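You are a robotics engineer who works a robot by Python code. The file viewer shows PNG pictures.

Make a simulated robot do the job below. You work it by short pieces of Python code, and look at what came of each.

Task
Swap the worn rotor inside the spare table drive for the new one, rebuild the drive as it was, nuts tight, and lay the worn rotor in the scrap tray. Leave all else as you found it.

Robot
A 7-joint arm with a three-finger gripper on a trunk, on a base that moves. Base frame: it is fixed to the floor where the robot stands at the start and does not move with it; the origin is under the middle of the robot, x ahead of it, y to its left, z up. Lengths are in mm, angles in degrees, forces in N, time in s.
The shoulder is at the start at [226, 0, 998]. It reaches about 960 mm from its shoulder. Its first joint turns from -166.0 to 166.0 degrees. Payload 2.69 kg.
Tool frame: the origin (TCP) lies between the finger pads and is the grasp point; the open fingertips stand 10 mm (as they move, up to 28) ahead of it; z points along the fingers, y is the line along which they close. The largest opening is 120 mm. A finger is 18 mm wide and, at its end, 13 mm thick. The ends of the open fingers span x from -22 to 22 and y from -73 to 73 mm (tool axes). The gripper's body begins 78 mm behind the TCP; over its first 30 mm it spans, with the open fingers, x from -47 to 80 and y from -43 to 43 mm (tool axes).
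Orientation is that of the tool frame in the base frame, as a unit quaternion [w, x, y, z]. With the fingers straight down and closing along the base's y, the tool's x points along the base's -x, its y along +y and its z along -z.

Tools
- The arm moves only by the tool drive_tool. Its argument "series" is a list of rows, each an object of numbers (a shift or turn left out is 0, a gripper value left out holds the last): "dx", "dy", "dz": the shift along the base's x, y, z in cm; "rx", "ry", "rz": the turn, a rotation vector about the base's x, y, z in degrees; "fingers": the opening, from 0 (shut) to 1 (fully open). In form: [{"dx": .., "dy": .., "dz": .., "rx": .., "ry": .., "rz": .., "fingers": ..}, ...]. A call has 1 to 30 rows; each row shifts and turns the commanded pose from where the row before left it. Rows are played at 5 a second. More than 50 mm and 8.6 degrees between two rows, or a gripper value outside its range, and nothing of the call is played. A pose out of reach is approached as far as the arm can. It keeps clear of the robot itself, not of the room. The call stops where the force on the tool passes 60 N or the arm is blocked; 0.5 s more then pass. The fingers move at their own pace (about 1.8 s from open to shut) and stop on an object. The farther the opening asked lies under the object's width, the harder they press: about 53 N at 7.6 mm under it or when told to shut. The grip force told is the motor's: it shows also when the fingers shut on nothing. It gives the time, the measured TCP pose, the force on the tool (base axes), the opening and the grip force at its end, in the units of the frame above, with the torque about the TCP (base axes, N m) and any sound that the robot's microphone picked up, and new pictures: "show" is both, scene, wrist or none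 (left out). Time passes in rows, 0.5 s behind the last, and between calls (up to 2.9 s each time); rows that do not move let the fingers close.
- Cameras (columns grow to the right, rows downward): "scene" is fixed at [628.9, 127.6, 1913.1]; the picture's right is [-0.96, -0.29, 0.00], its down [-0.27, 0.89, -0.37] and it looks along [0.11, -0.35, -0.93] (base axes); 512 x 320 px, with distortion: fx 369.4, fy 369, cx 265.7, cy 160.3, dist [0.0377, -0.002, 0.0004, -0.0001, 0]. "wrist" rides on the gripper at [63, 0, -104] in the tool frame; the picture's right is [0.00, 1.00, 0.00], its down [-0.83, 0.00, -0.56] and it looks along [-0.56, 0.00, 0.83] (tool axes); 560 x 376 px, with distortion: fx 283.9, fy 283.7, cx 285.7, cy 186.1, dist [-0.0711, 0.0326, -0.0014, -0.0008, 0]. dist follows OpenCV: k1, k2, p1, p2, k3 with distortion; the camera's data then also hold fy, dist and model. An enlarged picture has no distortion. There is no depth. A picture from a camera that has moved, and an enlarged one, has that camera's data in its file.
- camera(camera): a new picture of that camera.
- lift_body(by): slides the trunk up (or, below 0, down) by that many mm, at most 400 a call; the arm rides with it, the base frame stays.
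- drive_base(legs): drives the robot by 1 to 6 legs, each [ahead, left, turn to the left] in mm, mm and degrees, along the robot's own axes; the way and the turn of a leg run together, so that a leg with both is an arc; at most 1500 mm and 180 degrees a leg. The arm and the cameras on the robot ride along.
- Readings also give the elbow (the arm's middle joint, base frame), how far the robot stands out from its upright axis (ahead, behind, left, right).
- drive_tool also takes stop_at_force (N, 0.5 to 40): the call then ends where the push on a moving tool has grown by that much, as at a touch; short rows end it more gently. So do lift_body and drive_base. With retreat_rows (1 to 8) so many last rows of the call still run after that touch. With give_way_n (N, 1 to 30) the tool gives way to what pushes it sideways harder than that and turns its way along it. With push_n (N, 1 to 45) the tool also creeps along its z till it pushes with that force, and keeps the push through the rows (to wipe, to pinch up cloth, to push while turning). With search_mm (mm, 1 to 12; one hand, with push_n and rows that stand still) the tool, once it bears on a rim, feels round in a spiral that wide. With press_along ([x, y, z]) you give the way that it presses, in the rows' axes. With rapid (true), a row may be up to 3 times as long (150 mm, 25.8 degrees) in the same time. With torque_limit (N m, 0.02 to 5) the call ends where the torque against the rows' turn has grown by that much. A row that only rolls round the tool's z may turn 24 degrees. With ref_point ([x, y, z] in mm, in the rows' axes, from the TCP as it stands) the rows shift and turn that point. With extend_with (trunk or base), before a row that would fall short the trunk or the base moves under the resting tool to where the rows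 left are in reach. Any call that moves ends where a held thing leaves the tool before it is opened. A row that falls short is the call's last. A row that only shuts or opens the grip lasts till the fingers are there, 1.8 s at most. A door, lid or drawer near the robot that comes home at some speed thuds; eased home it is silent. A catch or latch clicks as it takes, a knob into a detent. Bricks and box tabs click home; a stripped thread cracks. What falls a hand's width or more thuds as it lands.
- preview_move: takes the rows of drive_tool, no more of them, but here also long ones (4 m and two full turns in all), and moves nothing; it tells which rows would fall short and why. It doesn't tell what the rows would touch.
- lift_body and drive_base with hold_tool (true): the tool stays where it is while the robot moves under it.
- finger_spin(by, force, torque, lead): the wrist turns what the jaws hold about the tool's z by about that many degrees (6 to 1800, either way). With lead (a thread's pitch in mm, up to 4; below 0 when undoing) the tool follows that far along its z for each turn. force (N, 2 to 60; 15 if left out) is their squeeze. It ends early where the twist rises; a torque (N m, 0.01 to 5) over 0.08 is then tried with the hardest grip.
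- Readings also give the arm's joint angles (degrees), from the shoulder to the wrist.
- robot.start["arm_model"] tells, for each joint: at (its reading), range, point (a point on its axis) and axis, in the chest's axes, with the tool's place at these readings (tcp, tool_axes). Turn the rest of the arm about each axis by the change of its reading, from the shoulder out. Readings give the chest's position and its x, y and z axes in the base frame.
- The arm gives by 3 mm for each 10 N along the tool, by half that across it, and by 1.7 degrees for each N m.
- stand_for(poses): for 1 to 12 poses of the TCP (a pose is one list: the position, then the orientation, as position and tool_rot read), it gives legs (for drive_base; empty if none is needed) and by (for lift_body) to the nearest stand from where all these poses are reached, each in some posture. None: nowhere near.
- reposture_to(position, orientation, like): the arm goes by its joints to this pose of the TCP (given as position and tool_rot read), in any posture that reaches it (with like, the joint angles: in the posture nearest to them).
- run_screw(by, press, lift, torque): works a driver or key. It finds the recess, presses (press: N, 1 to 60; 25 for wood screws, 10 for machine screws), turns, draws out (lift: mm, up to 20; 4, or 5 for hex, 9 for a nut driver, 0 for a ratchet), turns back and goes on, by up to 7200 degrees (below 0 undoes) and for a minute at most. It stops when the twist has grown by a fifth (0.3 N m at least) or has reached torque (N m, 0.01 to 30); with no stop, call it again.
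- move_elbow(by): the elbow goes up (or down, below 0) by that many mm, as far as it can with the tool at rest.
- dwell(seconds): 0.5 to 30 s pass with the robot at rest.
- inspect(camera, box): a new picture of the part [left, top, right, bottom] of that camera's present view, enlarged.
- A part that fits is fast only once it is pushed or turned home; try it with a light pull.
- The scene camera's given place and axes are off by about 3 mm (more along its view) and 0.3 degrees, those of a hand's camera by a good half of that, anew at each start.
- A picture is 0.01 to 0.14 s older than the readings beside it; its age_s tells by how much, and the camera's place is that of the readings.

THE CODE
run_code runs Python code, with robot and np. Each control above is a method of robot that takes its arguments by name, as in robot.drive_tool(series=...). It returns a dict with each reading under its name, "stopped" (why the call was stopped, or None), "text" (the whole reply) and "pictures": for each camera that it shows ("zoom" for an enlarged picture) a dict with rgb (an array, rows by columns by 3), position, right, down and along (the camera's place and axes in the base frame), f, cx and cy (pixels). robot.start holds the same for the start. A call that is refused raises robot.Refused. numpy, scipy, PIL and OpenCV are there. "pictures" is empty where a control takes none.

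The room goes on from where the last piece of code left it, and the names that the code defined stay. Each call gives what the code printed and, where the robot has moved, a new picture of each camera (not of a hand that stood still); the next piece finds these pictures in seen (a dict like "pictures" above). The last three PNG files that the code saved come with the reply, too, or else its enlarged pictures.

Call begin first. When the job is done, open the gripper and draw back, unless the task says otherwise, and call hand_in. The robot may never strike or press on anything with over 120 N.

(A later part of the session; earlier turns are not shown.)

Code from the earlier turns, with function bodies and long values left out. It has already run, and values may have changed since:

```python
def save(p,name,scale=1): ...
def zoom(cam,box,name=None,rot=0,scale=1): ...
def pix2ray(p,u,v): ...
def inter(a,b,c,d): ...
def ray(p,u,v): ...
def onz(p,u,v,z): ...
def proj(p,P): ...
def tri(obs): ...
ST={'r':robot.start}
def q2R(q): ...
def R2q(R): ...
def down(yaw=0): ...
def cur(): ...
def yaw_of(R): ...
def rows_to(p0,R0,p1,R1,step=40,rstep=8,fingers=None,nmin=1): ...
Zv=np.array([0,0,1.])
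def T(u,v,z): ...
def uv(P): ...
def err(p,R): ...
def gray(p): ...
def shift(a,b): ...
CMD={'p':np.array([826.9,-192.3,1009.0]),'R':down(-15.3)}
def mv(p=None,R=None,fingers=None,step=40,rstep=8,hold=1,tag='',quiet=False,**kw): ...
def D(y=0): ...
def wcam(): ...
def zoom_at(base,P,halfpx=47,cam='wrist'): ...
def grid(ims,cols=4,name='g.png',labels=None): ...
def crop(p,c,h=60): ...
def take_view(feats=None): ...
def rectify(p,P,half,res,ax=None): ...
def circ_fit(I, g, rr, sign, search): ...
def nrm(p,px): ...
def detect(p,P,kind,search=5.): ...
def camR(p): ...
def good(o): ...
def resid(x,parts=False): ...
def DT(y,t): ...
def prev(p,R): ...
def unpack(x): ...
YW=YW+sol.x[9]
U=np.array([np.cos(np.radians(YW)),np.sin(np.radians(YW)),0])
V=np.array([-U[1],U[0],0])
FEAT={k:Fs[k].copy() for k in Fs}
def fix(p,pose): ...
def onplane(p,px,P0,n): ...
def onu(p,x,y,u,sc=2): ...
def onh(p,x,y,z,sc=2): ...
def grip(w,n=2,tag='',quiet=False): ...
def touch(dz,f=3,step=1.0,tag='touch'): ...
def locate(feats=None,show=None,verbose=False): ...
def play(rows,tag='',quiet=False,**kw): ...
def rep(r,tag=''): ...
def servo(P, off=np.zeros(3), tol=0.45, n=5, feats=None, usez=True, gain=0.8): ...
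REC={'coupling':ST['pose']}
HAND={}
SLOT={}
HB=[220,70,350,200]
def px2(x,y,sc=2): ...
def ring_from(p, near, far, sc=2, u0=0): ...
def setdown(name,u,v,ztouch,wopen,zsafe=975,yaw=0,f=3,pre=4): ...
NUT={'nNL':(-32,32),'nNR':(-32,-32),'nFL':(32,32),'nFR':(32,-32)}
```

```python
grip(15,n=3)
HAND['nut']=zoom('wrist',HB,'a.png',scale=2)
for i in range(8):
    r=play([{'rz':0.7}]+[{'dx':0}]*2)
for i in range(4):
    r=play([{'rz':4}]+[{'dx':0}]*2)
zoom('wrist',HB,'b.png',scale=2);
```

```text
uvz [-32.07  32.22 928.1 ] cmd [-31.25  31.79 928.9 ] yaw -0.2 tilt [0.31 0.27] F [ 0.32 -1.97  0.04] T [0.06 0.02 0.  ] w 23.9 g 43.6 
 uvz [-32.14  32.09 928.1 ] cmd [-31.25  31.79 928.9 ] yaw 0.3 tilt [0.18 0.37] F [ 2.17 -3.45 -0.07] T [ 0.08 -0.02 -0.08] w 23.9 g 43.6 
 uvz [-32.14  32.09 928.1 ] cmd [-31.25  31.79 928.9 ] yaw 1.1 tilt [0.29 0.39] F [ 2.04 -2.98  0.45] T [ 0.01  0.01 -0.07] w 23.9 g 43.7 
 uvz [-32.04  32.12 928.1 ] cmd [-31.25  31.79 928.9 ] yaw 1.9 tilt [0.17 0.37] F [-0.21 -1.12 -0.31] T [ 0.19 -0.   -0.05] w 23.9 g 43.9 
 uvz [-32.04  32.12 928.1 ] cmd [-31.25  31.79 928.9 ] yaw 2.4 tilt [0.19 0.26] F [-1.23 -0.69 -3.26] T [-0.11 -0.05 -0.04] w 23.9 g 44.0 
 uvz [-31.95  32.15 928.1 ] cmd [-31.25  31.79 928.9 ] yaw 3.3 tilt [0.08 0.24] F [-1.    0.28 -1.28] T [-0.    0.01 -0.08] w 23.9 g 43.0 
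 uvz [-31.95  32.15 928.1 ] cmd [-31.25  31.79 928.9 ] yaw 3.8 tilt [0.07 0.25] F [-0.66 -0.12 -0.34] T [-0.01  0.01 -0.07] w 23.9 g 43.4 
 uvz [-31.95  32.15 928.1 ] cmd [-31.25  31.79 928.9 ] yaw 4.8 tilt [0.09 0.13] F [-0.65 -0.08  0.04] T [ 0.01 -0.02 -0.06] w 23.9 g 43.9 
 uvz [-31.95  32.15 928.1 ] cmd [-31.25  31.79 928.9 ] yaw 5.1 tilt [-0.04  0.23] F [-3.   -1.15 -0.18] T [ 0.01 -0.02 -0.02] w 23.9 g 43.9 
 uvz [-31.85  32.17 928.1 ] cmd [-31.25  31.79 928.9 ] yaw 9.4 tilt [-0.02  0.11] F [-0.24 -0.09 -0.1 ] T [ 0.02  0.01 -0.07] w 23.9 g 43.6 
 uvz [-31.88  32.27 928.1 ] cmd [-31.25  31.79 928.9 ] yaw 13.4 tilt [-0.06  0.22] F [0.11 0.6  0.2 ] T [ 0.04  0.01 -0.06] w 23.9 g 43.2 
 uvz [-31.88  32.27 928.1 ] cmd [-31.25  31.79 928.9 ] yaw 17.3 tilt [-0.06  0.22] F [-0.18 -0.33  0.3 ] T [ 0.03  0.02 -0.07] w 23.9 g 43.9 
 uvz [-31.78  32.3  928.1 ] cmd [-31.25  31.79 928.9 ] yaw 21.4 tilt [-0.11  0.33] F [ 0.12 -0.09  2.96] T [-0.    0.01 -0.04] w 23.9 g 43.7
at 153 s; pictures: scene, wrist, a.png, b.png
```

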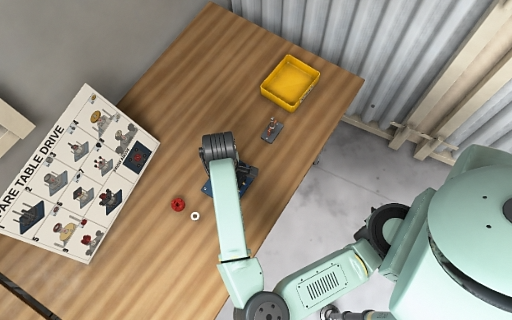

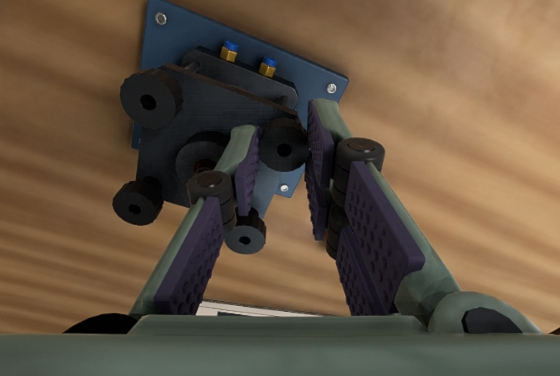

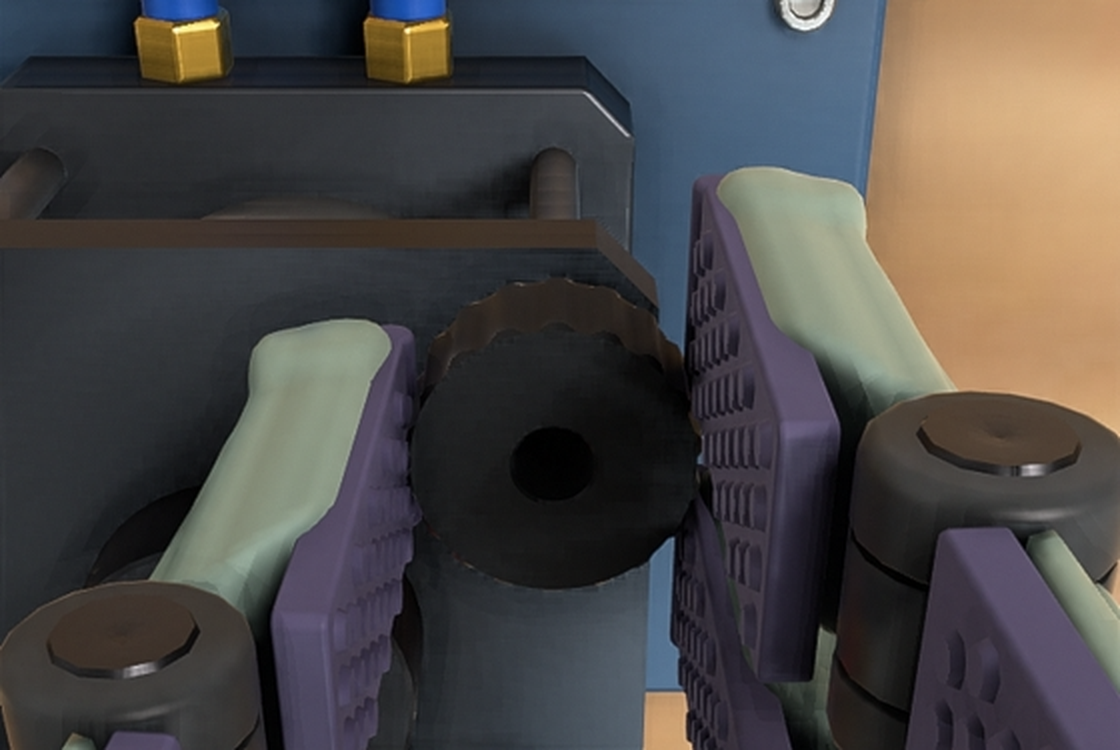

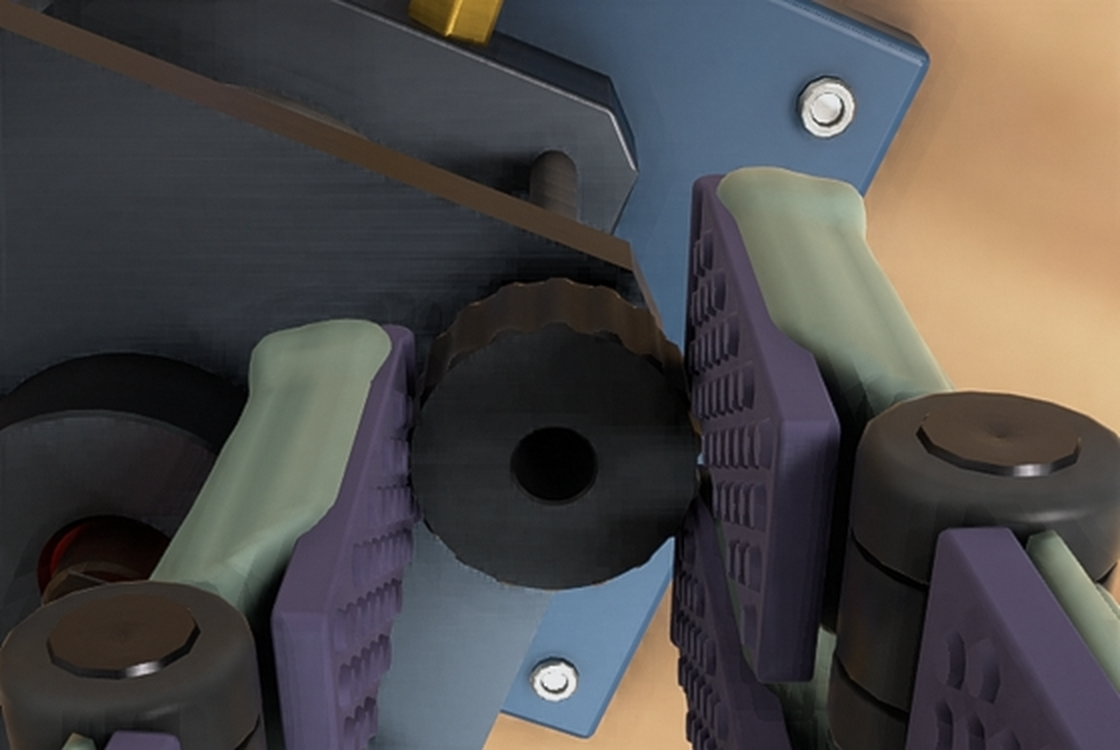

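```python
FIXED=['sNR','sNL','sFR','sFL']
def others(*ex): return [k for k in FEAT if k not in ex]
def spin(**kw):
    r=robot.finger_spin(**kw); ST['r']=r; p,R=cur()
    CMD['p']=np.array([CMD['p'][0],CMD['p'][1],p[2]]); CMD['R']=down(yaw_of(R)); rep(r,'spin'); print('   j7',r['joint angles'][6],'time',r['time']); return r
def nut_z(k):
    # height of the nut's top from its hole, axis known
    b=ST['base']; u,v=NUT[k]; z0=NZ.get(k,908.9)
    z=fix(zoom_at(b,T(u,v,z0)),ST['pose']); o=detect(z,T(u,v,z0),'n',search=4.)
    d=ray(z,z['cx']+o['n'][0]*z['f'],z['cy']+o['n'][1]*z['f']); c=z['position']; a=T(u,v,0)
    t=((a-c)[:2]@d[:2])/(d[:2]@d[:2]); P=c+t*d
    print('   nut',k,uv(P),'r %.2f score %.2f'%(o['r'],o['score'])); NZ[k]=P[2]; return P[2]
NZ={}
r=spin(by=-720,force=20,torque=0.3,lead=-1.0)
locate(others('nNL'),verbose=True); nut_z('nNL')
```

```text
spin uvz [-30.97  32.   929.9 ] cmd [-31.25  31.79 929.9 ] yaw 101.7 tilt [-0.9   0.28] F [ 0.03 -0.3  -0.19] T [-0.03 -0.05  0.  ] w 35.5 g 0.2 
    > fingers rolled: -620.0
    > strokes: 7
   j7 31.3 time 217.0
  loc n 1 uvz [-31.02  32.36 930.05] -cmd [0.23 0.57 0.15] -read [-0.05  0.35  0.15] yaw 101.66 tilt [-0.9   0.28] res 0.00
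   nut nNL [-31.96  32.01 911.1 ] r 3.71 score 0.97
at 217 s; pictures: scene, wrist, 696_zoom.png, 697_zoom.png, 698_zoom.png
```

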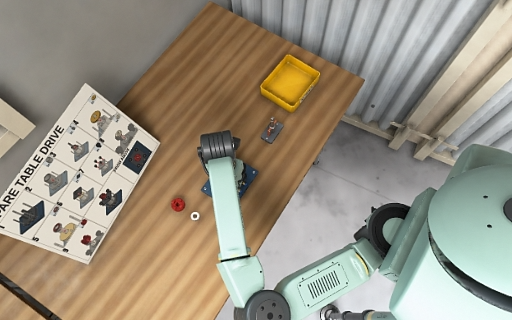

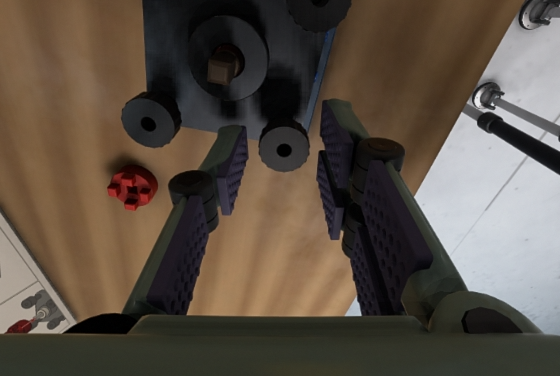

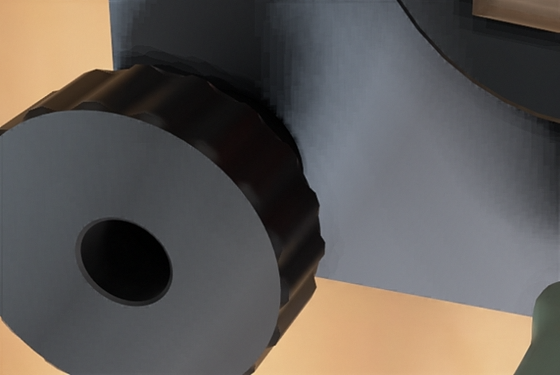

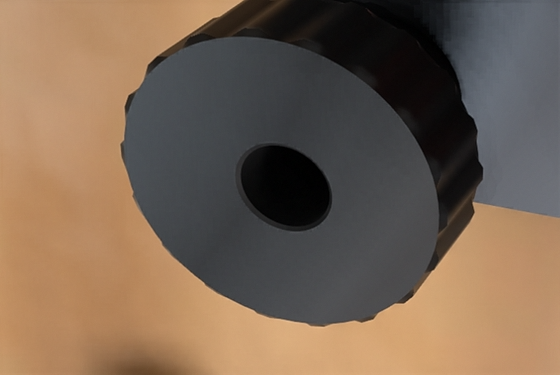

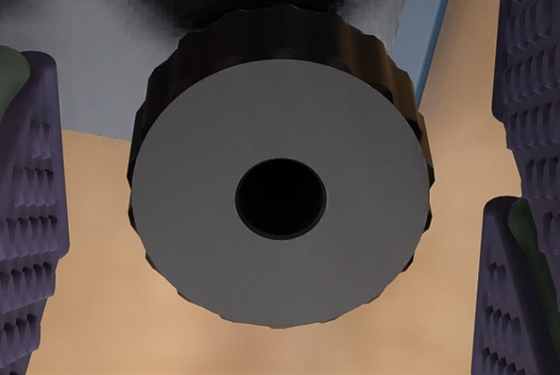

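```python
def spin(**kw):
    r=robot.finger_spin(**kw); ST['r']=r; CMD['p'],CMD['R']=cur(); rep(r,'spin'); print('   j7',r['joint angles'][6],'time',r['time']); return r
CMD['p'],CMD['R']=cur()
mv(T(-32,32,930.2),D(20))
locate(others('nNL'),verbose=True); nut_z('nNL')
r=spin(by=-1800,force=20,torque=0.3,lead=-1.0)
if r['grip_width']>28:
    mv(None,D(0)); locate(others('nNL'),verbose=True); nut_z('nNL')
save(zoom('wrist',HB),'a.png',2)
```

```text
uvz [-31.57  32.67 930.8 ] cmd [-32.   32.  930.2] yaw 20.1 tilt [-0.03  0.11] F [-0.65 -0.28  0.2 ] T [ 0.    0.02 -0.02] w 35.5 g 0.6 
  loc n 6 uvz [-30.88  31.45 930.18] -cmd [ 1.12 -0.55 -0.02] -read [ 0.69 -1.21 -0.62] yaw 19.95 tilt [-0.04  0.01] res 0.02
   nut nNL [-32.    32.01 910.54] r 3.40 score 0.98
spin uvz [-31.97  31.1  930.5 ] cmd [-31.97  31.1  930.5 ] yaw 120.2 tilt [1.17 0.14] F [-0.14  0.14  0.12] T [-0.02 -0.01  0.06] w 37.2 g 0.4 
    > fingers rolled: -580.0
    > strokes: 7
   j7 11.9 time 281.7
 uvz [-31.66  31.5  930.  ] cmd [-31.97  31.1  930.5 ] yaw 0.3 tilt [ 0.14 -0.21] F [-0.36  0.94 -0.3 ] T [-0.02  0.03  0.  ] w 37.2 g 0.0 
  loc n 4 uvz [-31.76  32.03 930.74] -cmd [0.2  0.93 0.24] -read [-0.1   0.53  0.74] yaw 0.24 tilt [ 0.15 -0.12] res 0.01
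   nut nNL [-32.    31.97 912.17] r 3.44 score 0.99
at 285 s; pictures: scene, wrist, a.png
```

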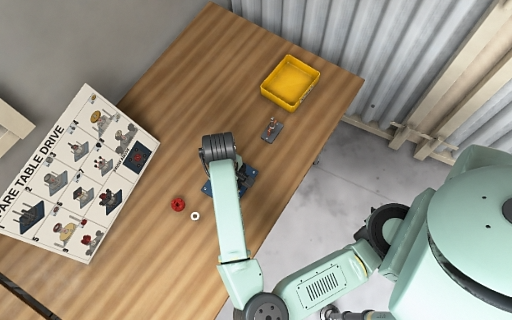

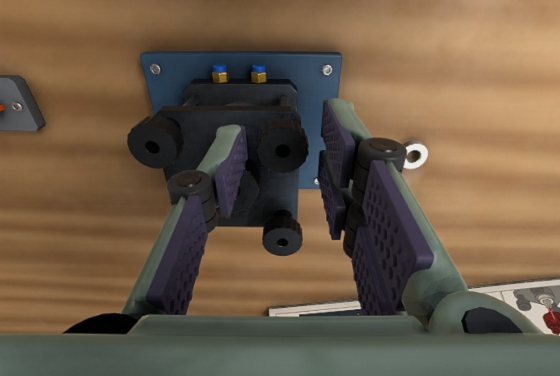

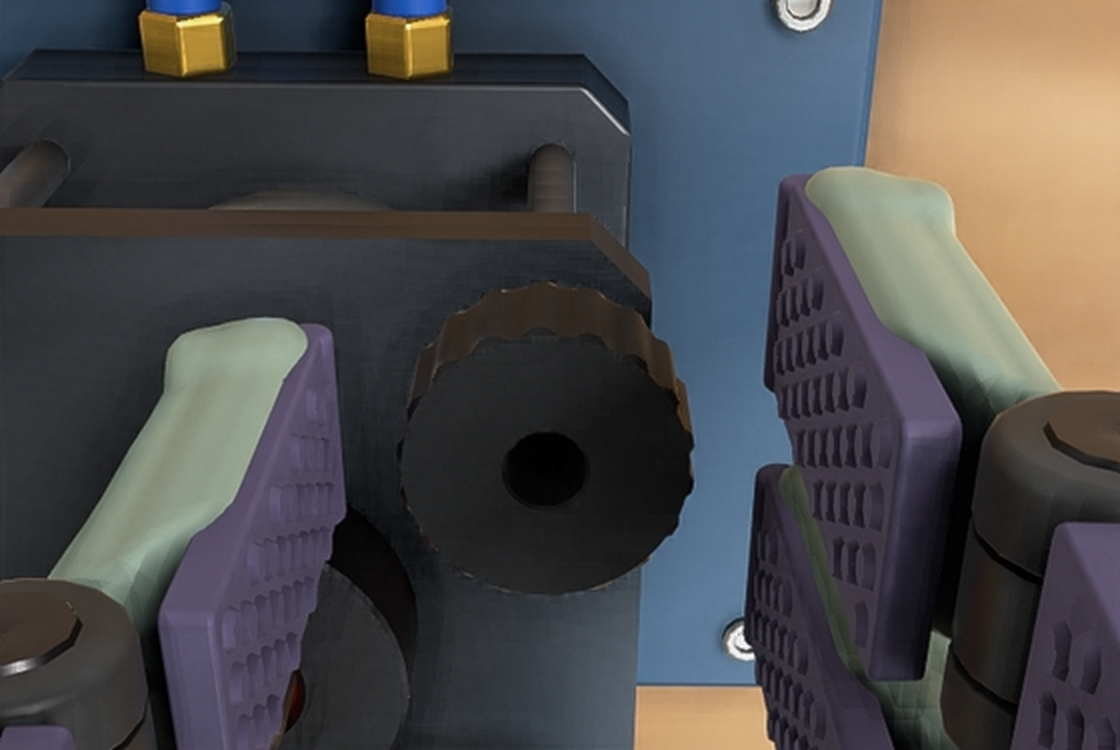

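```python
GONE=[]
def centre_nut(k,yaw,dz=18.8):
    u,v=NUT[k]
    mv(T(u,v,NZ.get(k,908.9)+dz),D(yaw),fingers=33/120,quiet=True)
    locate(others(k,*GONE),verbose=True); zt=nut_z(k)
    e=T(u,v,zt+dz)-ST['pose'][0]
    if np.linalg.norm(e)>0.7: mv(CMD['p']+0.8*e,quiet=True)
    return zt
def undo(k,yaw,n=4):
    for i in range(n):
        centre_nut(k,yaw)
        r=spin(by=-1800,force=20,torque=0.3,lead=-1.0)
        if r['grip_width']<28 or r['stopped']: break
    return r
r=undo('nNL',20,3)
save(zoom('wrist',HB),'a.png',2)
```

```text
loc n 6 uvz [-31.16  33.06 931.48] -cmd [0.84 1.06 0.51] -read [-0.73  1.12 -0.62] yaw 20.45 tilt [0.1  0.02] res 0.02
   nut nNL [-32.    31.99 912.22] r 3.43 score 0.98
spin uvz [-31.14  31.12 938.3 ] cmd [-31.14  31.12 938.3 ] yaw 90.2 tilt [-0.27  0.21] F [ 0.85 -0.08  0.5 ] T [-0.01 -0.02 -0.01] w 23.9 g 52.7 STOP it has come off its thread and is still held
    > fingers rolled: -250.0
    > strokes: 4
    > stopped: it has come off its thread and is still held
   j7 41.3 time 320.9
at 321 s; pictures: scene, wrist, a.png
```

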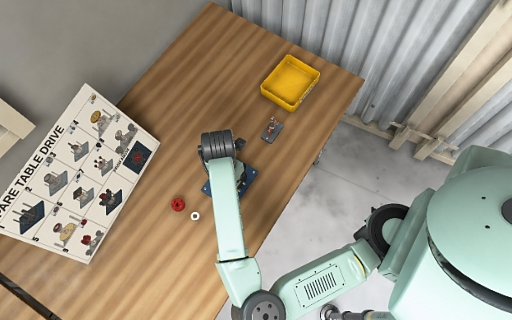

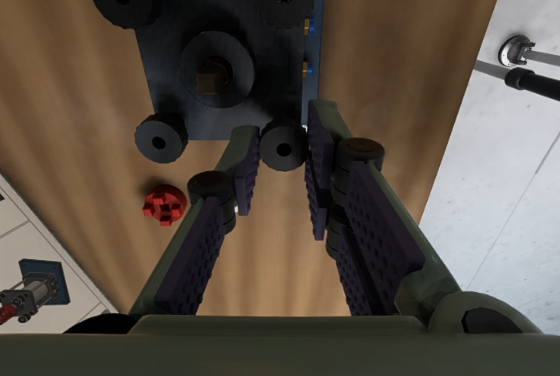

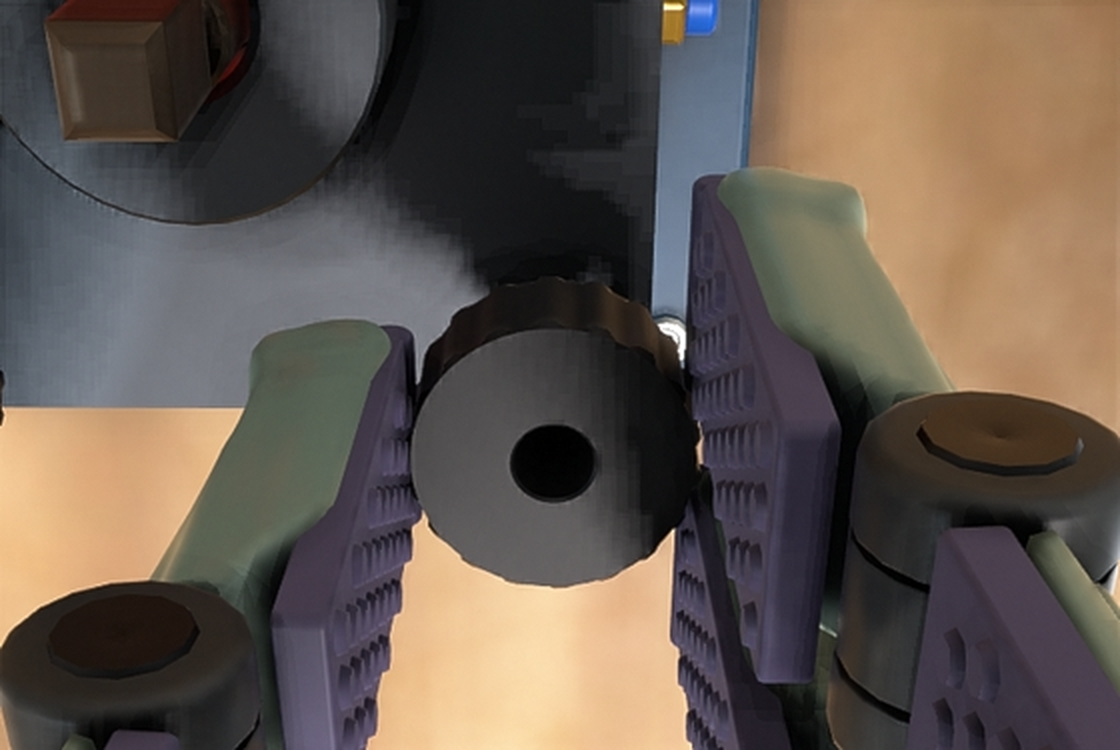

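```python
GONE.append('nNL')
def lift_nut():
    r=mv(CMD['p']+Zv*16,step=2.5,stop_at_force=10)
    assert not r['stopped']
    grip(20.5)
lift_nut()
setdown('nNL',-75,235,844,36,zsafe=985,pre=5)
save(wcam(),'a.png')
mv(T(-75,235,985),quiet=True,hold=0); mv(T(-50,0,985),D(0),quiet=True); locate(others(*GONE),verbose=True)
Zp=fix(zoom_at(ST['base'],T(-32,32,890),47),ST['pose']); save(Zp,'b.png',2)
```

```text
uvz [-32.98  31.76 954.2 ] cmd [-31.14  31.12 954.3 ] yaw 90.2 tilt [-0.27  0.21] F [-0.45  0.5  -0.2 ] T [-0.02  0.03 -0.03] w 23.9 g 53.1 
 uvz [-32.98  31.76 954.1 ] cmd [-31.14  31.12 954.3 ] yaw 90.2 tilt [-0.27  0.21] F [ 0.08  0.1  -0.43] T [ 0.01 -0.02  0.01] w 24.4 g 18.1 
touch uvz [-75.49 234.15 844.9 ] cmd [-75.  235.  844.9] yaw 0.3 tilt [-0.03  0.23] F [-0.35  0.52  0.2 ] T [ 0.02  0.01 -0.01] w 23.7 g 18.5 STOP stopped in row 11: the force on the tool changed by as much as was asked; the commanded pose now lies on the row's line, as far along as the tool got
 uvz [-74.44 234.85 844.8 ] cmd [-75.  235.  844.9] yaw 0.3 tilt [-0.03  0.23] F [-0.13 -0.03  0.21] T [ 0.    0.   -0.01] w 36.6 g 0.0 
  loc n 3 uvz [-50.75  -0.9  983.6 ] -cmd [-0.75 -0.9  -1.4 ] -read [-0.05 -1.09  0.3 ] yaw 0.26 tilt [0.07 0.22] res 0.01
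at 337 s; pictures: scene, wrist, a.png, b.png
```

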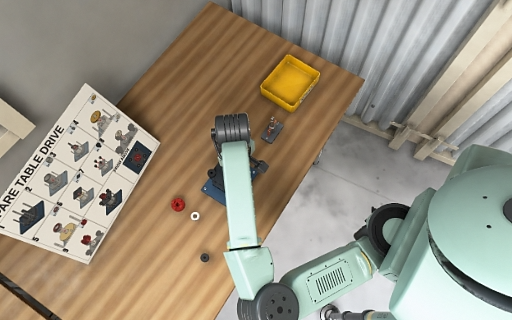

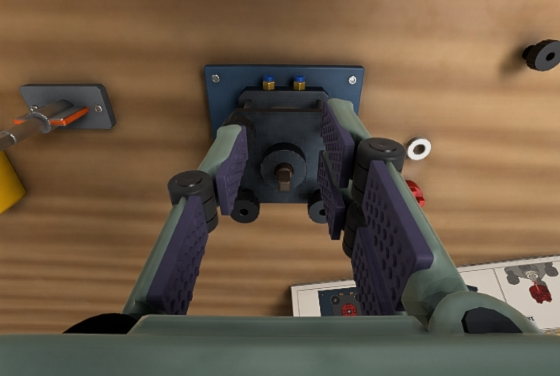

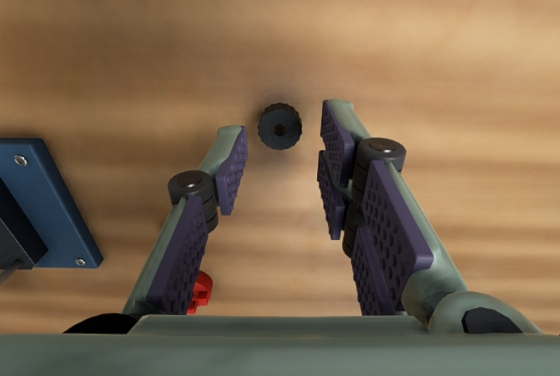

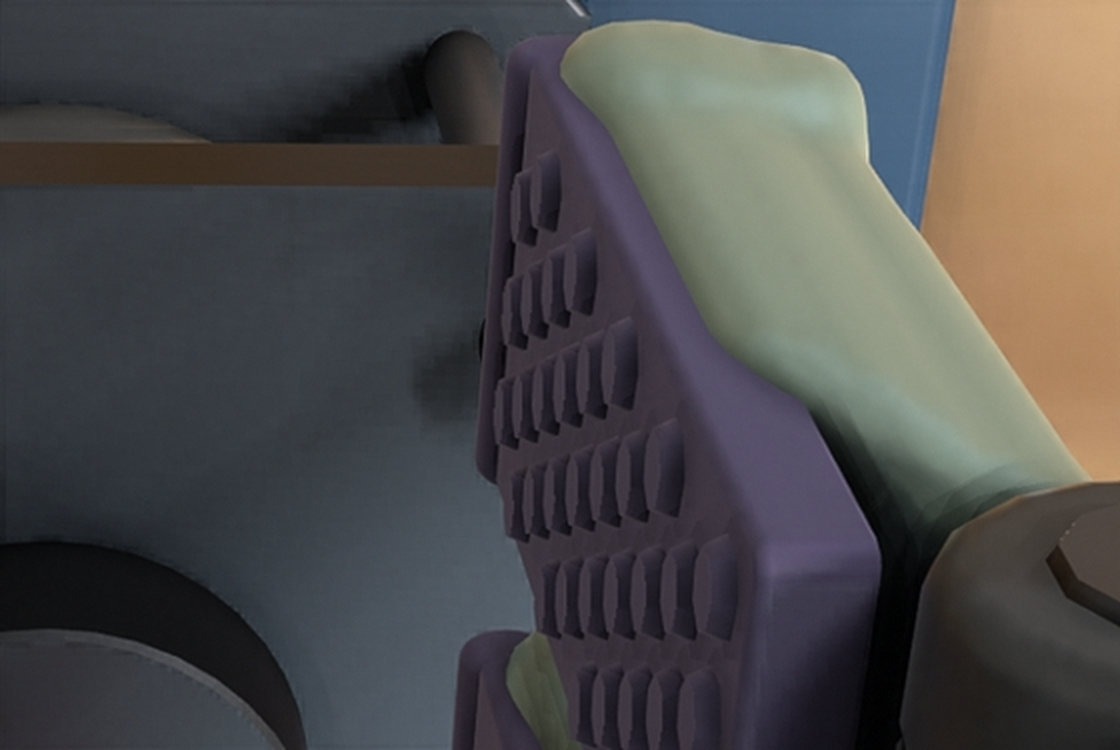

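```python
def approach_nut(k):
    u,v=NUT[k]
    mv(T(u,v,965),D(0),fingers=33/120,quiet=True)
    mv(T(u,v,945),step=8,quiet=True)
    servo(T(u,v,945),tol=0.7,n=2,feats=others(*GONE))
    off=CMD['p']-ST['pose'][0]
    r=mv(CMD['p']-Zv*(ST['pose'][0][2]-927.8),step=2.5,stop_at_force=3,hold=2)
    assert not r['stopped']
def undo(k,yaw,n=5):
    u,v=NUT[k]; tot=0
    for i in range(n):
        if i==0: mv(None,D(yaw),quiet=True)
        else:
            mv(T(u,v,927.8+tot/360),D(yaw),fingers=33/120,quiet=True)
        r=spin(by=-1800,force=20,torque=0.3,lead=-1.0); tot-=r['fingers rolled']
        if r['grip_width']<28 or r['stopped']: break
    print('total',tot)
    return r
approach_nut('nNR')
r=undo('nNR',20)
save(zoom('wrist',HB),'a.png',2)
if r['stopped'] and 'come off' in r['stopped']:
    GONE.append('nNR'); lift_nut(); setdown('nNR',-20,235,844.5,36,zsafe=985,pre=5)
```

```text
servo n 5 err [ 0.62 -0.22  1.52] yaw 0.24 tilt [-0.07  0.23]
  servo n 5 err [0.31 0.34 0.06] yaw 0.22 tilt [-0.06  0.22]
 uvz [-31.09 -33.19 928.8 ] cmd [-31.5  -32.18 929.08] yaw 0.3 tilt [-0.03  0.23] F [ 0.3  -0.17  0.07] T [ 0.02  0.01 -0.01] w 32.9 g 0.1 
spin uvz [-32.67 -33.11 930.1 ] cmd [-32.67 -33.11 930.1 ] yaw -79.8 tilt [ 0.28 -0.85] F [ 0.11  0.01 -0.18] T [ 0.02 -0.    0.02] w 36.9 g 0.0 
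    > fingers rolled: -981.0
    > strokes: 7
   j7 -150.6 time 408.5
spin uvz [-32.93 -31.42 937.8 ] cmd [-32.93 -31.42 937.8 ] yaw -75.0 tilt [ 1.04 -0.73] F [ 0.3  -0.33 -0.8 ] T [-0.    0.01 -0.04] w 24.0 g 53.0 STOP it has come off its thread and is still held
    > fingers rolled: -520.0
    > strokes: 4
    > stopped: it has come off its thread and is still held
   j7 -155.7 time 450.0
total 1501.0
 uvz [-32.34 -32.81 954.2 ] cmd [-32.93 -31.42 953.8 ] yaw -75.0 tilt [ 1.04 -0.73] F [ 0.46  0.23 -0.1 ] T [-0.02 -0.04 -0.01] w 24.0 g 52.7 
 uvz [-32.34 -32.81 954.1 ] cmd [-32.93 -31.42 953.8 ] yaw -75.0 tilt [ 1.04 -0.73] F [-0.01  0.63 -0.04] T [ 0.03  0.02 -0.02] w 24.0 g 18.2 
touch uvz [-25.92  90.26 969.1 ] cmd [-20.  235.  836.5] yaw -41.3 tilt [ 0.58 -0.02] F [-0.18 -0.47 -0.7 ] T [ 0.01  0.02 -0.01] w 24.0 g 18.5 
NO TOUCH
at 460 s; pictures: scene, wrist, a.png
```

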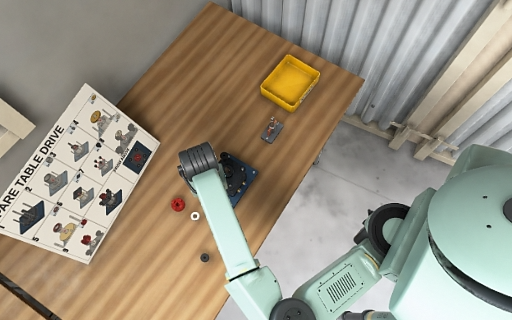

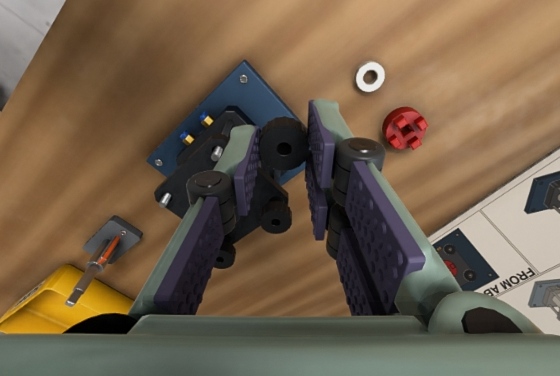

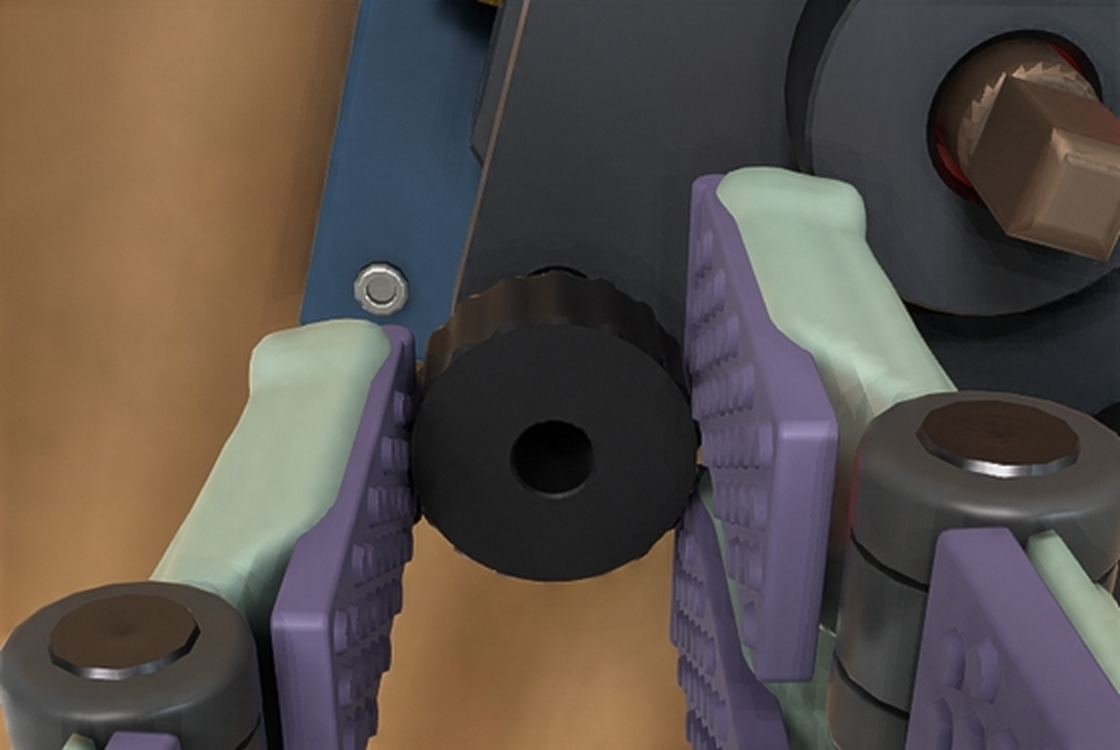

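```python
print(ST['r']['text'])
print(robot.preview_move(series=[{'rz':-8}]*20)['text'])
```

```text
time: 459.7
position: [844.8, -99.2, 969.1]
tool_rot: [0.005, 0.475, 0.88, 0.001]
contact_force: [-0.3, -0.4, -0.7]
wrist_torque: [0.02, 0.02, -0.01]
grip_width: 24.0
grasp_force: 18.5
joint angles: [-75.2, 117.2, 78.3, 105.3, 61.0, 92.6, -172.4]
elbow: [586.6, 151.8, 1168.7]
joints allow a turn about the tool's z of: [350.0, 0.0]
trunk travel left (down, up): [-574.0, 39.0]
robot x, y, heading: [176.8, -39.5, -15.5]
stands out: [707.0, 306.0, 375.0, 306.0]
chest position: [298.8, -75.9, 996.9]
chest axes: [[0.9637, -0.267, 0.0], [0.267, 0.9637, 0.0], [0.0, 0.0, 1.0]]
every row is in reach
at 460 s; pictures: scene, wrist
```

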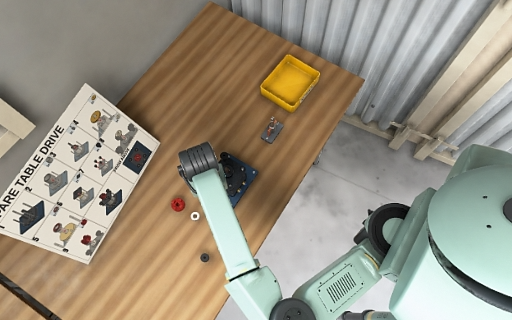

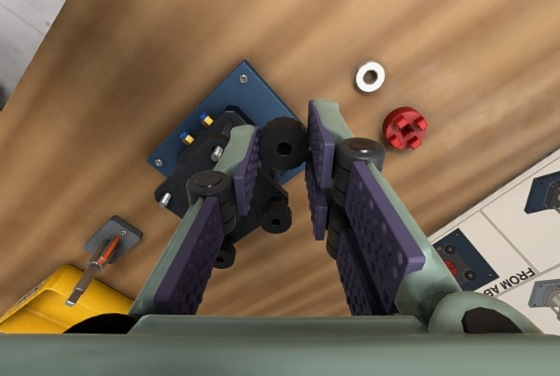

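```python
_play=play
def play(rows,tag='',quiet=False,**kw):
    r=_play(rows,tag,quiet,**kw)
    e,a=err(CMD['p'],CMD['R'])
    if np.linalg.norm(e)>7 or np.linalg.norm(a)>3.5:
        print(r['text']); CMD['p'],CMD['R']=cur(); raise RuntimeError('pose not reached %s %s'%(e,a))
    return r
def uyaw():
    y=yaw_of(CMD['R'])-YW; g=132-ST['r']['joint angles'][6]
    return y+360*np.round((g-y)/360)
def turn_to(yaw,rstep=20):
    d=yaw-uyaw(); n=int(np.ceil(abs(d)/rstep))
    if n: 
        ax=-CMD['R'].as_matrix()[:,2]*d/n
        play([dict(rx=float(ax[0]),ry=float(ax[1]),rz=float(ax[2])) for _ in range(n)]+[{'dx':0}],quiet=True)
_mv=mv
def mv(p=None,R=None,**kw):
    if R is not None:
        y=(yaw_of(R)-YW+45)%360-45
        if abs(y-uyaw())>150: turn_to(y)
    return _mv(p,R,**kw)
CMD['p'],CMD['R']=cur(); print(uyaw())
r=play([{'dz':1.0},{'dx':0}])
turn_to(0,16); r=mv(None,D(0)); print(r['joint angles'])
```

```text
318.7467801718701
 uvz [-24.88  89.09 977.1 ] cmd [-25.92  90.26 979.1 ] yaw -41.3 tilt [ 0.58 -0.02] F [-0.44  0.09 -0.7 ] T [ 0.    0.   -0.02] w 24.0 g 18.6 
 uvz [-24.53  89.71 981.2 ] cmd [-25.92  90.26 979.1 ] yaw 0.1 tilt [0.11 0.02] F [0.02 0.32 0.2 ] T [-0.01  0.05 -0.01] w 24.0 g 18.3 
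[-71.7, 108.5, 71.0, 103.7, 67.1, 102.9, 142.1]
at 465 s; pictures: scene, wrist
```

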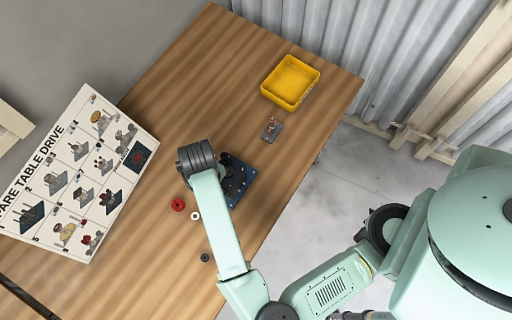

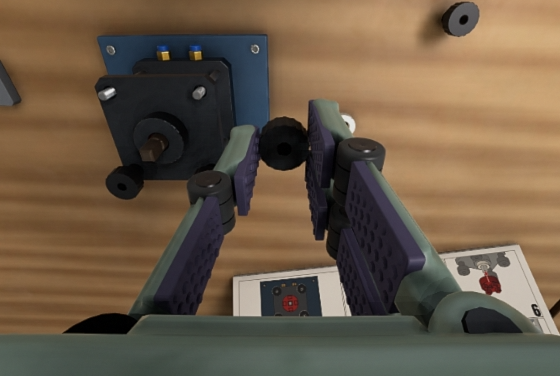

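```python
assert setdown('nNR',-20,235,845,36,zsafe=985,pre=5)
save(wcam(),'a.png')
mv(T(-20,235,985),quiet=True,hold=0)
def undo(k,yaw,n=5):
    u,v=NUT[k]; tot=0
    for i in range(n):
        if i==0: mv(None,D(yaw),quiet=True)
        else:
            y=uyaw(); mv(T(u,v,927.8+tot/360),D(y),fingers=33/120,quiet=True); turn_to(yaw,16)
        r=spin(by=-1800,force=20,torque=0.3,lead=-1.0); tot-=r['fingers rolled']
        if r['grip_width']<28 or r['stopped']: break
    print('total',tot)
    return r
approach_nut('nFL')
r=undo('nFL',0)
save(zoom('wrist',HB),'b.png',2)
```

```text
touch uvz [-21.02 234.9  845.5 ] cmd [-20.  235.  845.5] yaw 0.2 tilt [0.21 0.14] F [0.35 0.62 0.2 ] T [ 0.    0.   -0.01] w 24.0 g 17.9 STOP stopped in row 10: the force on the tool changed by as much as was asked; the commanded pose now lies on the row's line, as far along as the tool got
 uvz [-21.02 234.9  845.5 ] cmd [-20.  235.  845.5] yaw 0.2 tilt [0.21 0.14] F [ 0.14 -0.26 -0.35] T [-0.01  0.03 -0.01] w 36.5 g 0.2 
  servo n 2 err [ 0.44  0.68 -0.34] yaw 0.15 tilt [0.23 0.05]
  servo n 2 err [ 0.07 -0.77  0.62] yaw 0.15 tilt [0.23 0.04]
  servo n 2 err [-0.81  0.37 -0.64] yaw 0.16 tilt [0.22 0.04]
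 uvz [ 34.98  31.78 927.6 ] cmd [ 32.4   31.93 927.39] yaw 0.2 tilt [0.23 0.03] F [ 0.11 -0.22 -0.3 ] T [ 0.01 -0.03  0.  ] w 33.1 g 0.3 
spin uvz [ 32.7  32.5 933.5] cmd [ 32.7  32.5 933.5] yaw -70.2 tilt [-0.2   0.36] F [ 0.    0.03 -0.06] T [0.04 0.04 0.02] w 36.7 g 0.0 
    > fingers rolled: -1191.0
    > strokes: 7
   j7 -145.6 time 556.0
spin uvz [ 31.25  32.51 936.  ] cmd [ 31.25  32.51 936.  ] yaw -69.6 tilt [-0.36  0.05] F [ 0.15 -0.17 -0.4 ] T [ 0.01  0.   -0.02] w 23.9 g 53.0 STOP it has come off its thread and is still held
    > fingers rolled: -410.0
    > strokes: 3
    > stopped: it has come off its thread and is still held
   j7 -151.4 time 581.0
total 1601.0
at 581 s; pictures: scene, wrist, a.png, b.png
```

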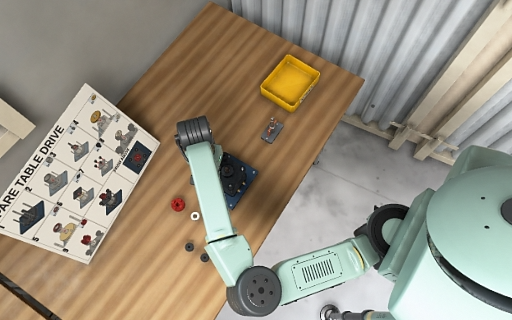

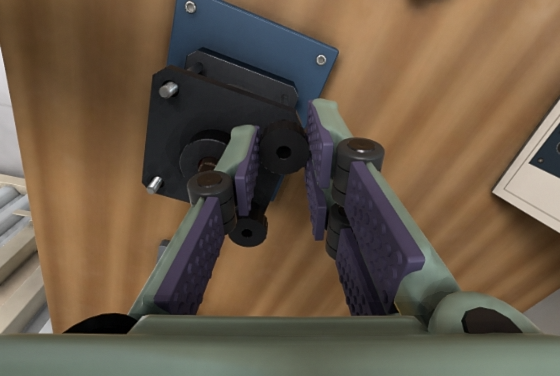

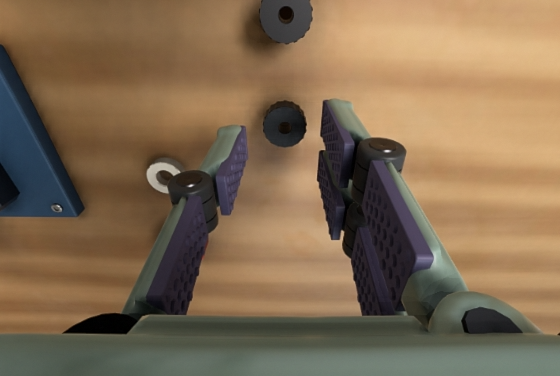

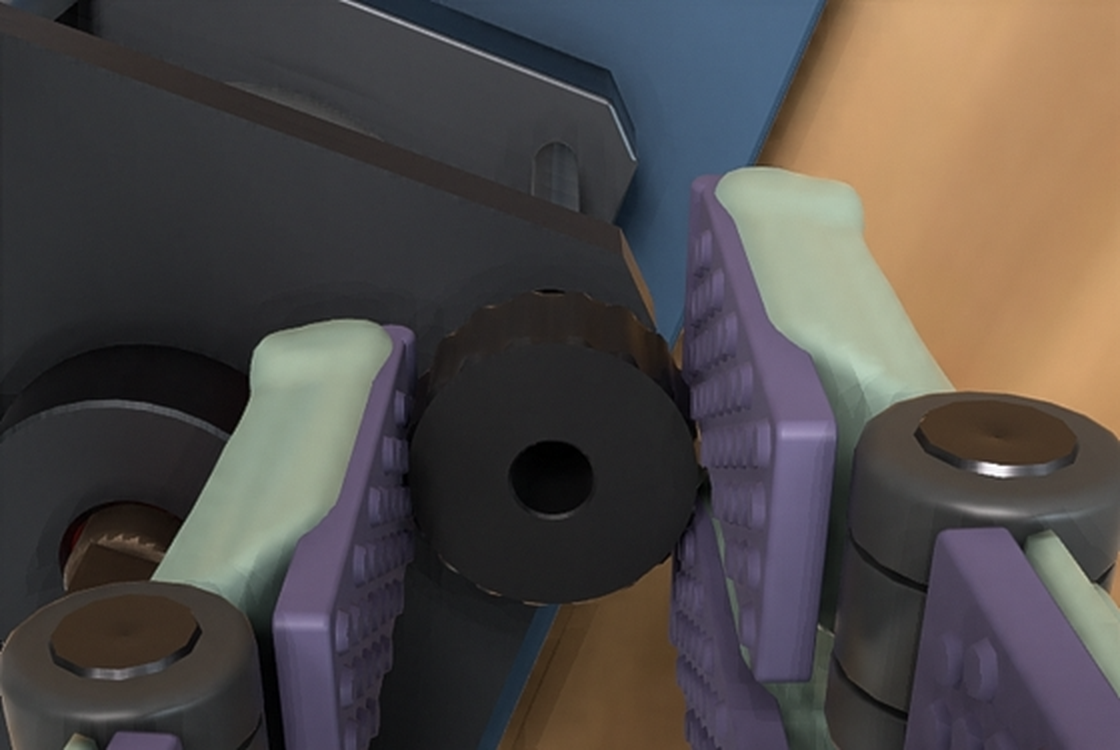

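```python
GONE.append('nFL'); lift_nut()
assert setdown('nFL',35,235,843.5,36,zsafe=985,pre=6)
save(wcam(),'a.png')
mv(T(35,235,985),quiet=True,hold=0)
approach_nut('nFR')
r=undo('nFR',100)
save(zoom('wrist',HB),'b.png',2)
```

```text
uvz [ 32.41  31.69 950.2 ] cmd [ 31.25  32.51 952.  ] yaw -69.6 tilt [-0.36  0.05] F [ 0.27  0.9  -1.3 ] T [0.05 0.02 0.01] w 23.9 g 52.4 
 uvz [ 32.3   32.08 950.1 ] cmd [ 31.25  32.51 952.  ] yaw -69.6 tilt [-0.36  0.05] F [ 0.04  0.02 -0.14] T [-0.05 -0.01  0.01] w 23.9 g 17.9 
touch uvz [ 36.24 234.97 842.3 ] cmd [ 35.  235.  842.3] yaw 0.1 tilt [-0.13  0.1 ] F [0.99 0.17 0.8 ] T [-0.01 -0.03  0.01] w 23.9 g 18.1 STOP stopped in row 14: the force on the tool changed by as much as was asked; the commanded pose now lies on the row's line, as far along as the tool got
 uvz [ 36.24 234.97 842.3 ] cmd [ 35.  235.  842.3] yaw 0.1 tilt [-0.13  0.1 ] F [ 0.14 -0.03 -0.12] T [ 0.   -0.01  0.  ] w 35.9 g 0.1 
  servo n 2 err [0.16 1.23 1.03] yaw 0.04 tilt [-0.21  0.09]
  servo n 2 err [-0.43  0.3   0.03] yaw 0.05 tilt [-0.19  0.1 ]
 uvz [ 32.17 -30.84 927.4 ] cmd [ 32.13 -31.02 928.65] yaw 0.1 tilt [-0.13  0.1 ] F [-0.66  0.01  0.93] T [0.01 0.04 0.03] w 33.1 g 0.1 
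spin uvz [ 32.   -32.85 930.4 ] cmd [ 32.   -32.85 930.4 ] yaw -69.4 tilt [ 0.05 -0.15] F [-0.27  0.05 -0.08] T [ 0.01 -0.03  0.  ] w 36.9 g 0.1 
    > fingers rolled: -1090.0
    > strokes: 7
   j7 -153.4 time 679.8
spin uvz [ 32.72 -31.31 938.4 ] cmd [ 32.72 -31.31 938.4 ] yaw -69.9 tilt [ 0.05 -0.15] F [ 0.98 -1.29 -0.6 ] T [-0.04 -0.04  0.01] w 24.4 g 53.1 STOP it has come off its thread and is still held
    > fingers rolled: -370.0
    > strokes: 3
    > stopped: it has come off its thread and is still held
   j7 -154.4 time 704.0
total 1460.0
at 704 s; pictures: scene, wrist, a.png, b.png
```

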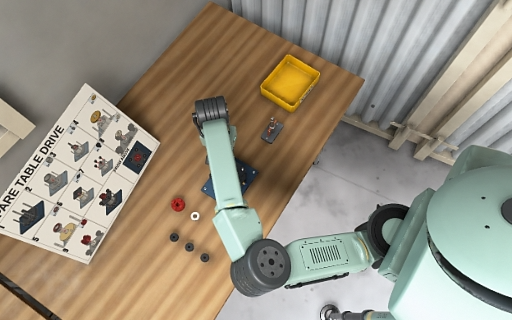

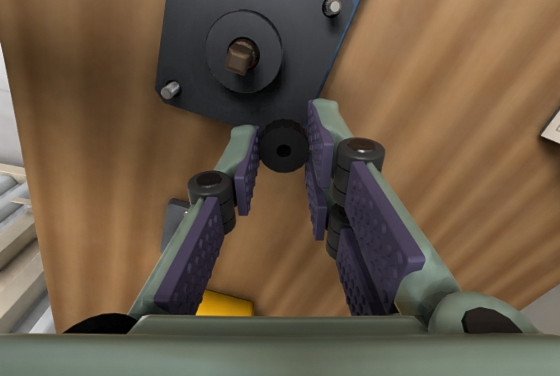

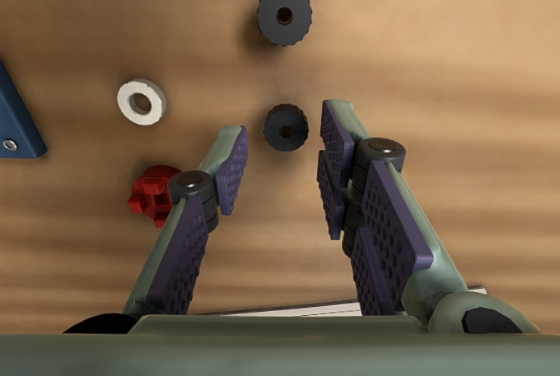

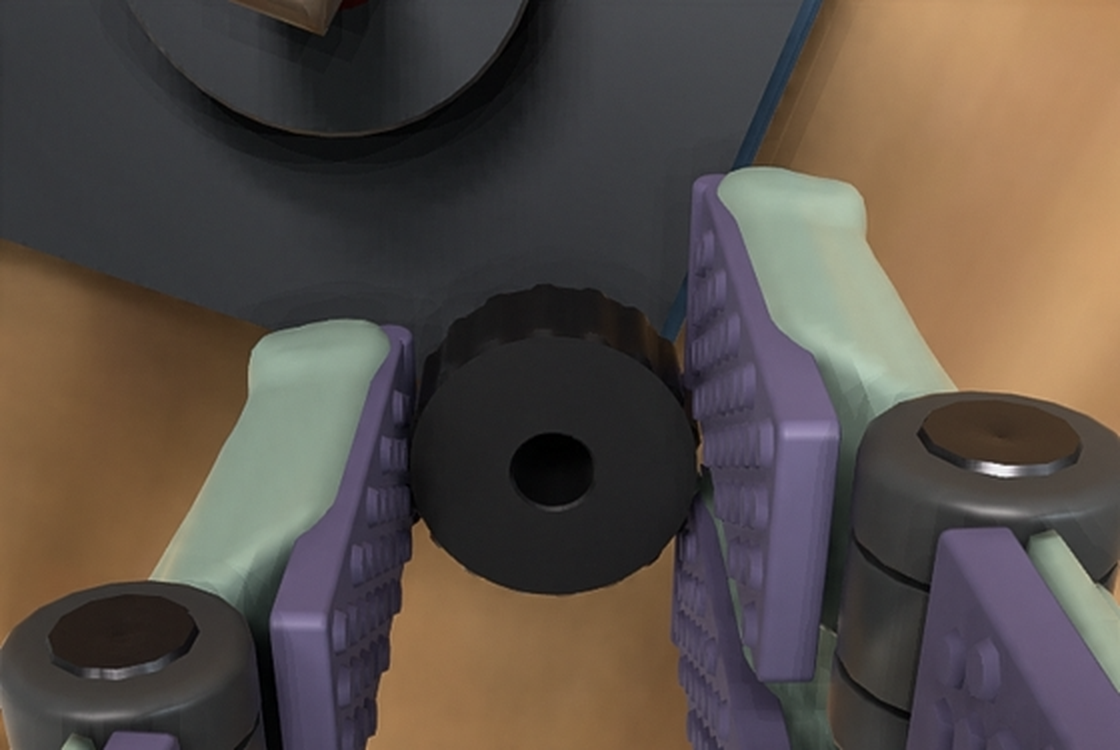

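```python
GONE.append('nFR'); lift_nut()
assert setdown('nFR',90,235,843.5,36,zsafe=985,pre=6)
save(wcam(),'a.png')
NUTF={k:FEAT.pop(k) for k in GONE}; GONE=[]
mv(T(90,235,985),quiet=True,hold=0)
mv(T(-25,0,985),D(0),fingers=1.0,quiet=True); grip(120,quiet=True); locate(verbose=True)
CV=fix(zoom_at(ST['base'],T(0,0,890),110),ST['pose']); save(CV,'b.png',2)
CVS={k:fix(zoom_at(ST['base'],T(*NUT[k],890),47),ST['pose']) for k in NUT}
grid([CVS[k]['rgb'] for k in NUT],2,'c.png',list(NUT))
```

```text
uvz [ 32.79 -31.18 953.2 ] cmd [ 32.72 -31.31 954.4 ] yaw -69.9 tilt [-0.05 -0.1 ] F [0.1  0.75 0.2 ] T [ 0.02 -0.04  0.  ] w 24.4 g 52.7 
 uvz [ 32.92 -31.67 953.1 ] cmd [ 32.72 -31.31 954.4 ] yaw -69.9 tilt [-0.05 -0.1 ] F [ 0.   -0.16 -0.15] T [-0.02 -0.01 -0.04] w 24.4 g 18.3 
touch uvz [ 88.53 234.6  842.4 ] cmd [ 90.  235.  842.4] yaw 0.1 tilt [-0.02  0.11] F [0.32 0.71 0.5 ] T [ 0.02 -0.   -0.02] w 24.4 g 18.3 STOP stopped in row 10: the force on the tool changed by as much as was asked; the commanded pose now lies on the row's line, as far along as the tool got
 uvz [ 88.86 234.9  842.4 ] cmd [ 90.  235.  842.4] yaw 0.1 tilt [-0.02  0.11] F [ 0.4  -0.05  0.47] T [-0.01 -0.01  0.  ] w 35.5 g 0.0 
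  loc n 4 uvz [-27.17  -0.22 985.5 ] -cmd [-2.17 -0.22  0.5 ] -read [-0.92 -0.53 -0.7 ] yaw 0.01 tilt [-0.01 -0.2 ] res 0.02
at 724 s; pictures: scene, wrist, a.png, b.png, c.png
```

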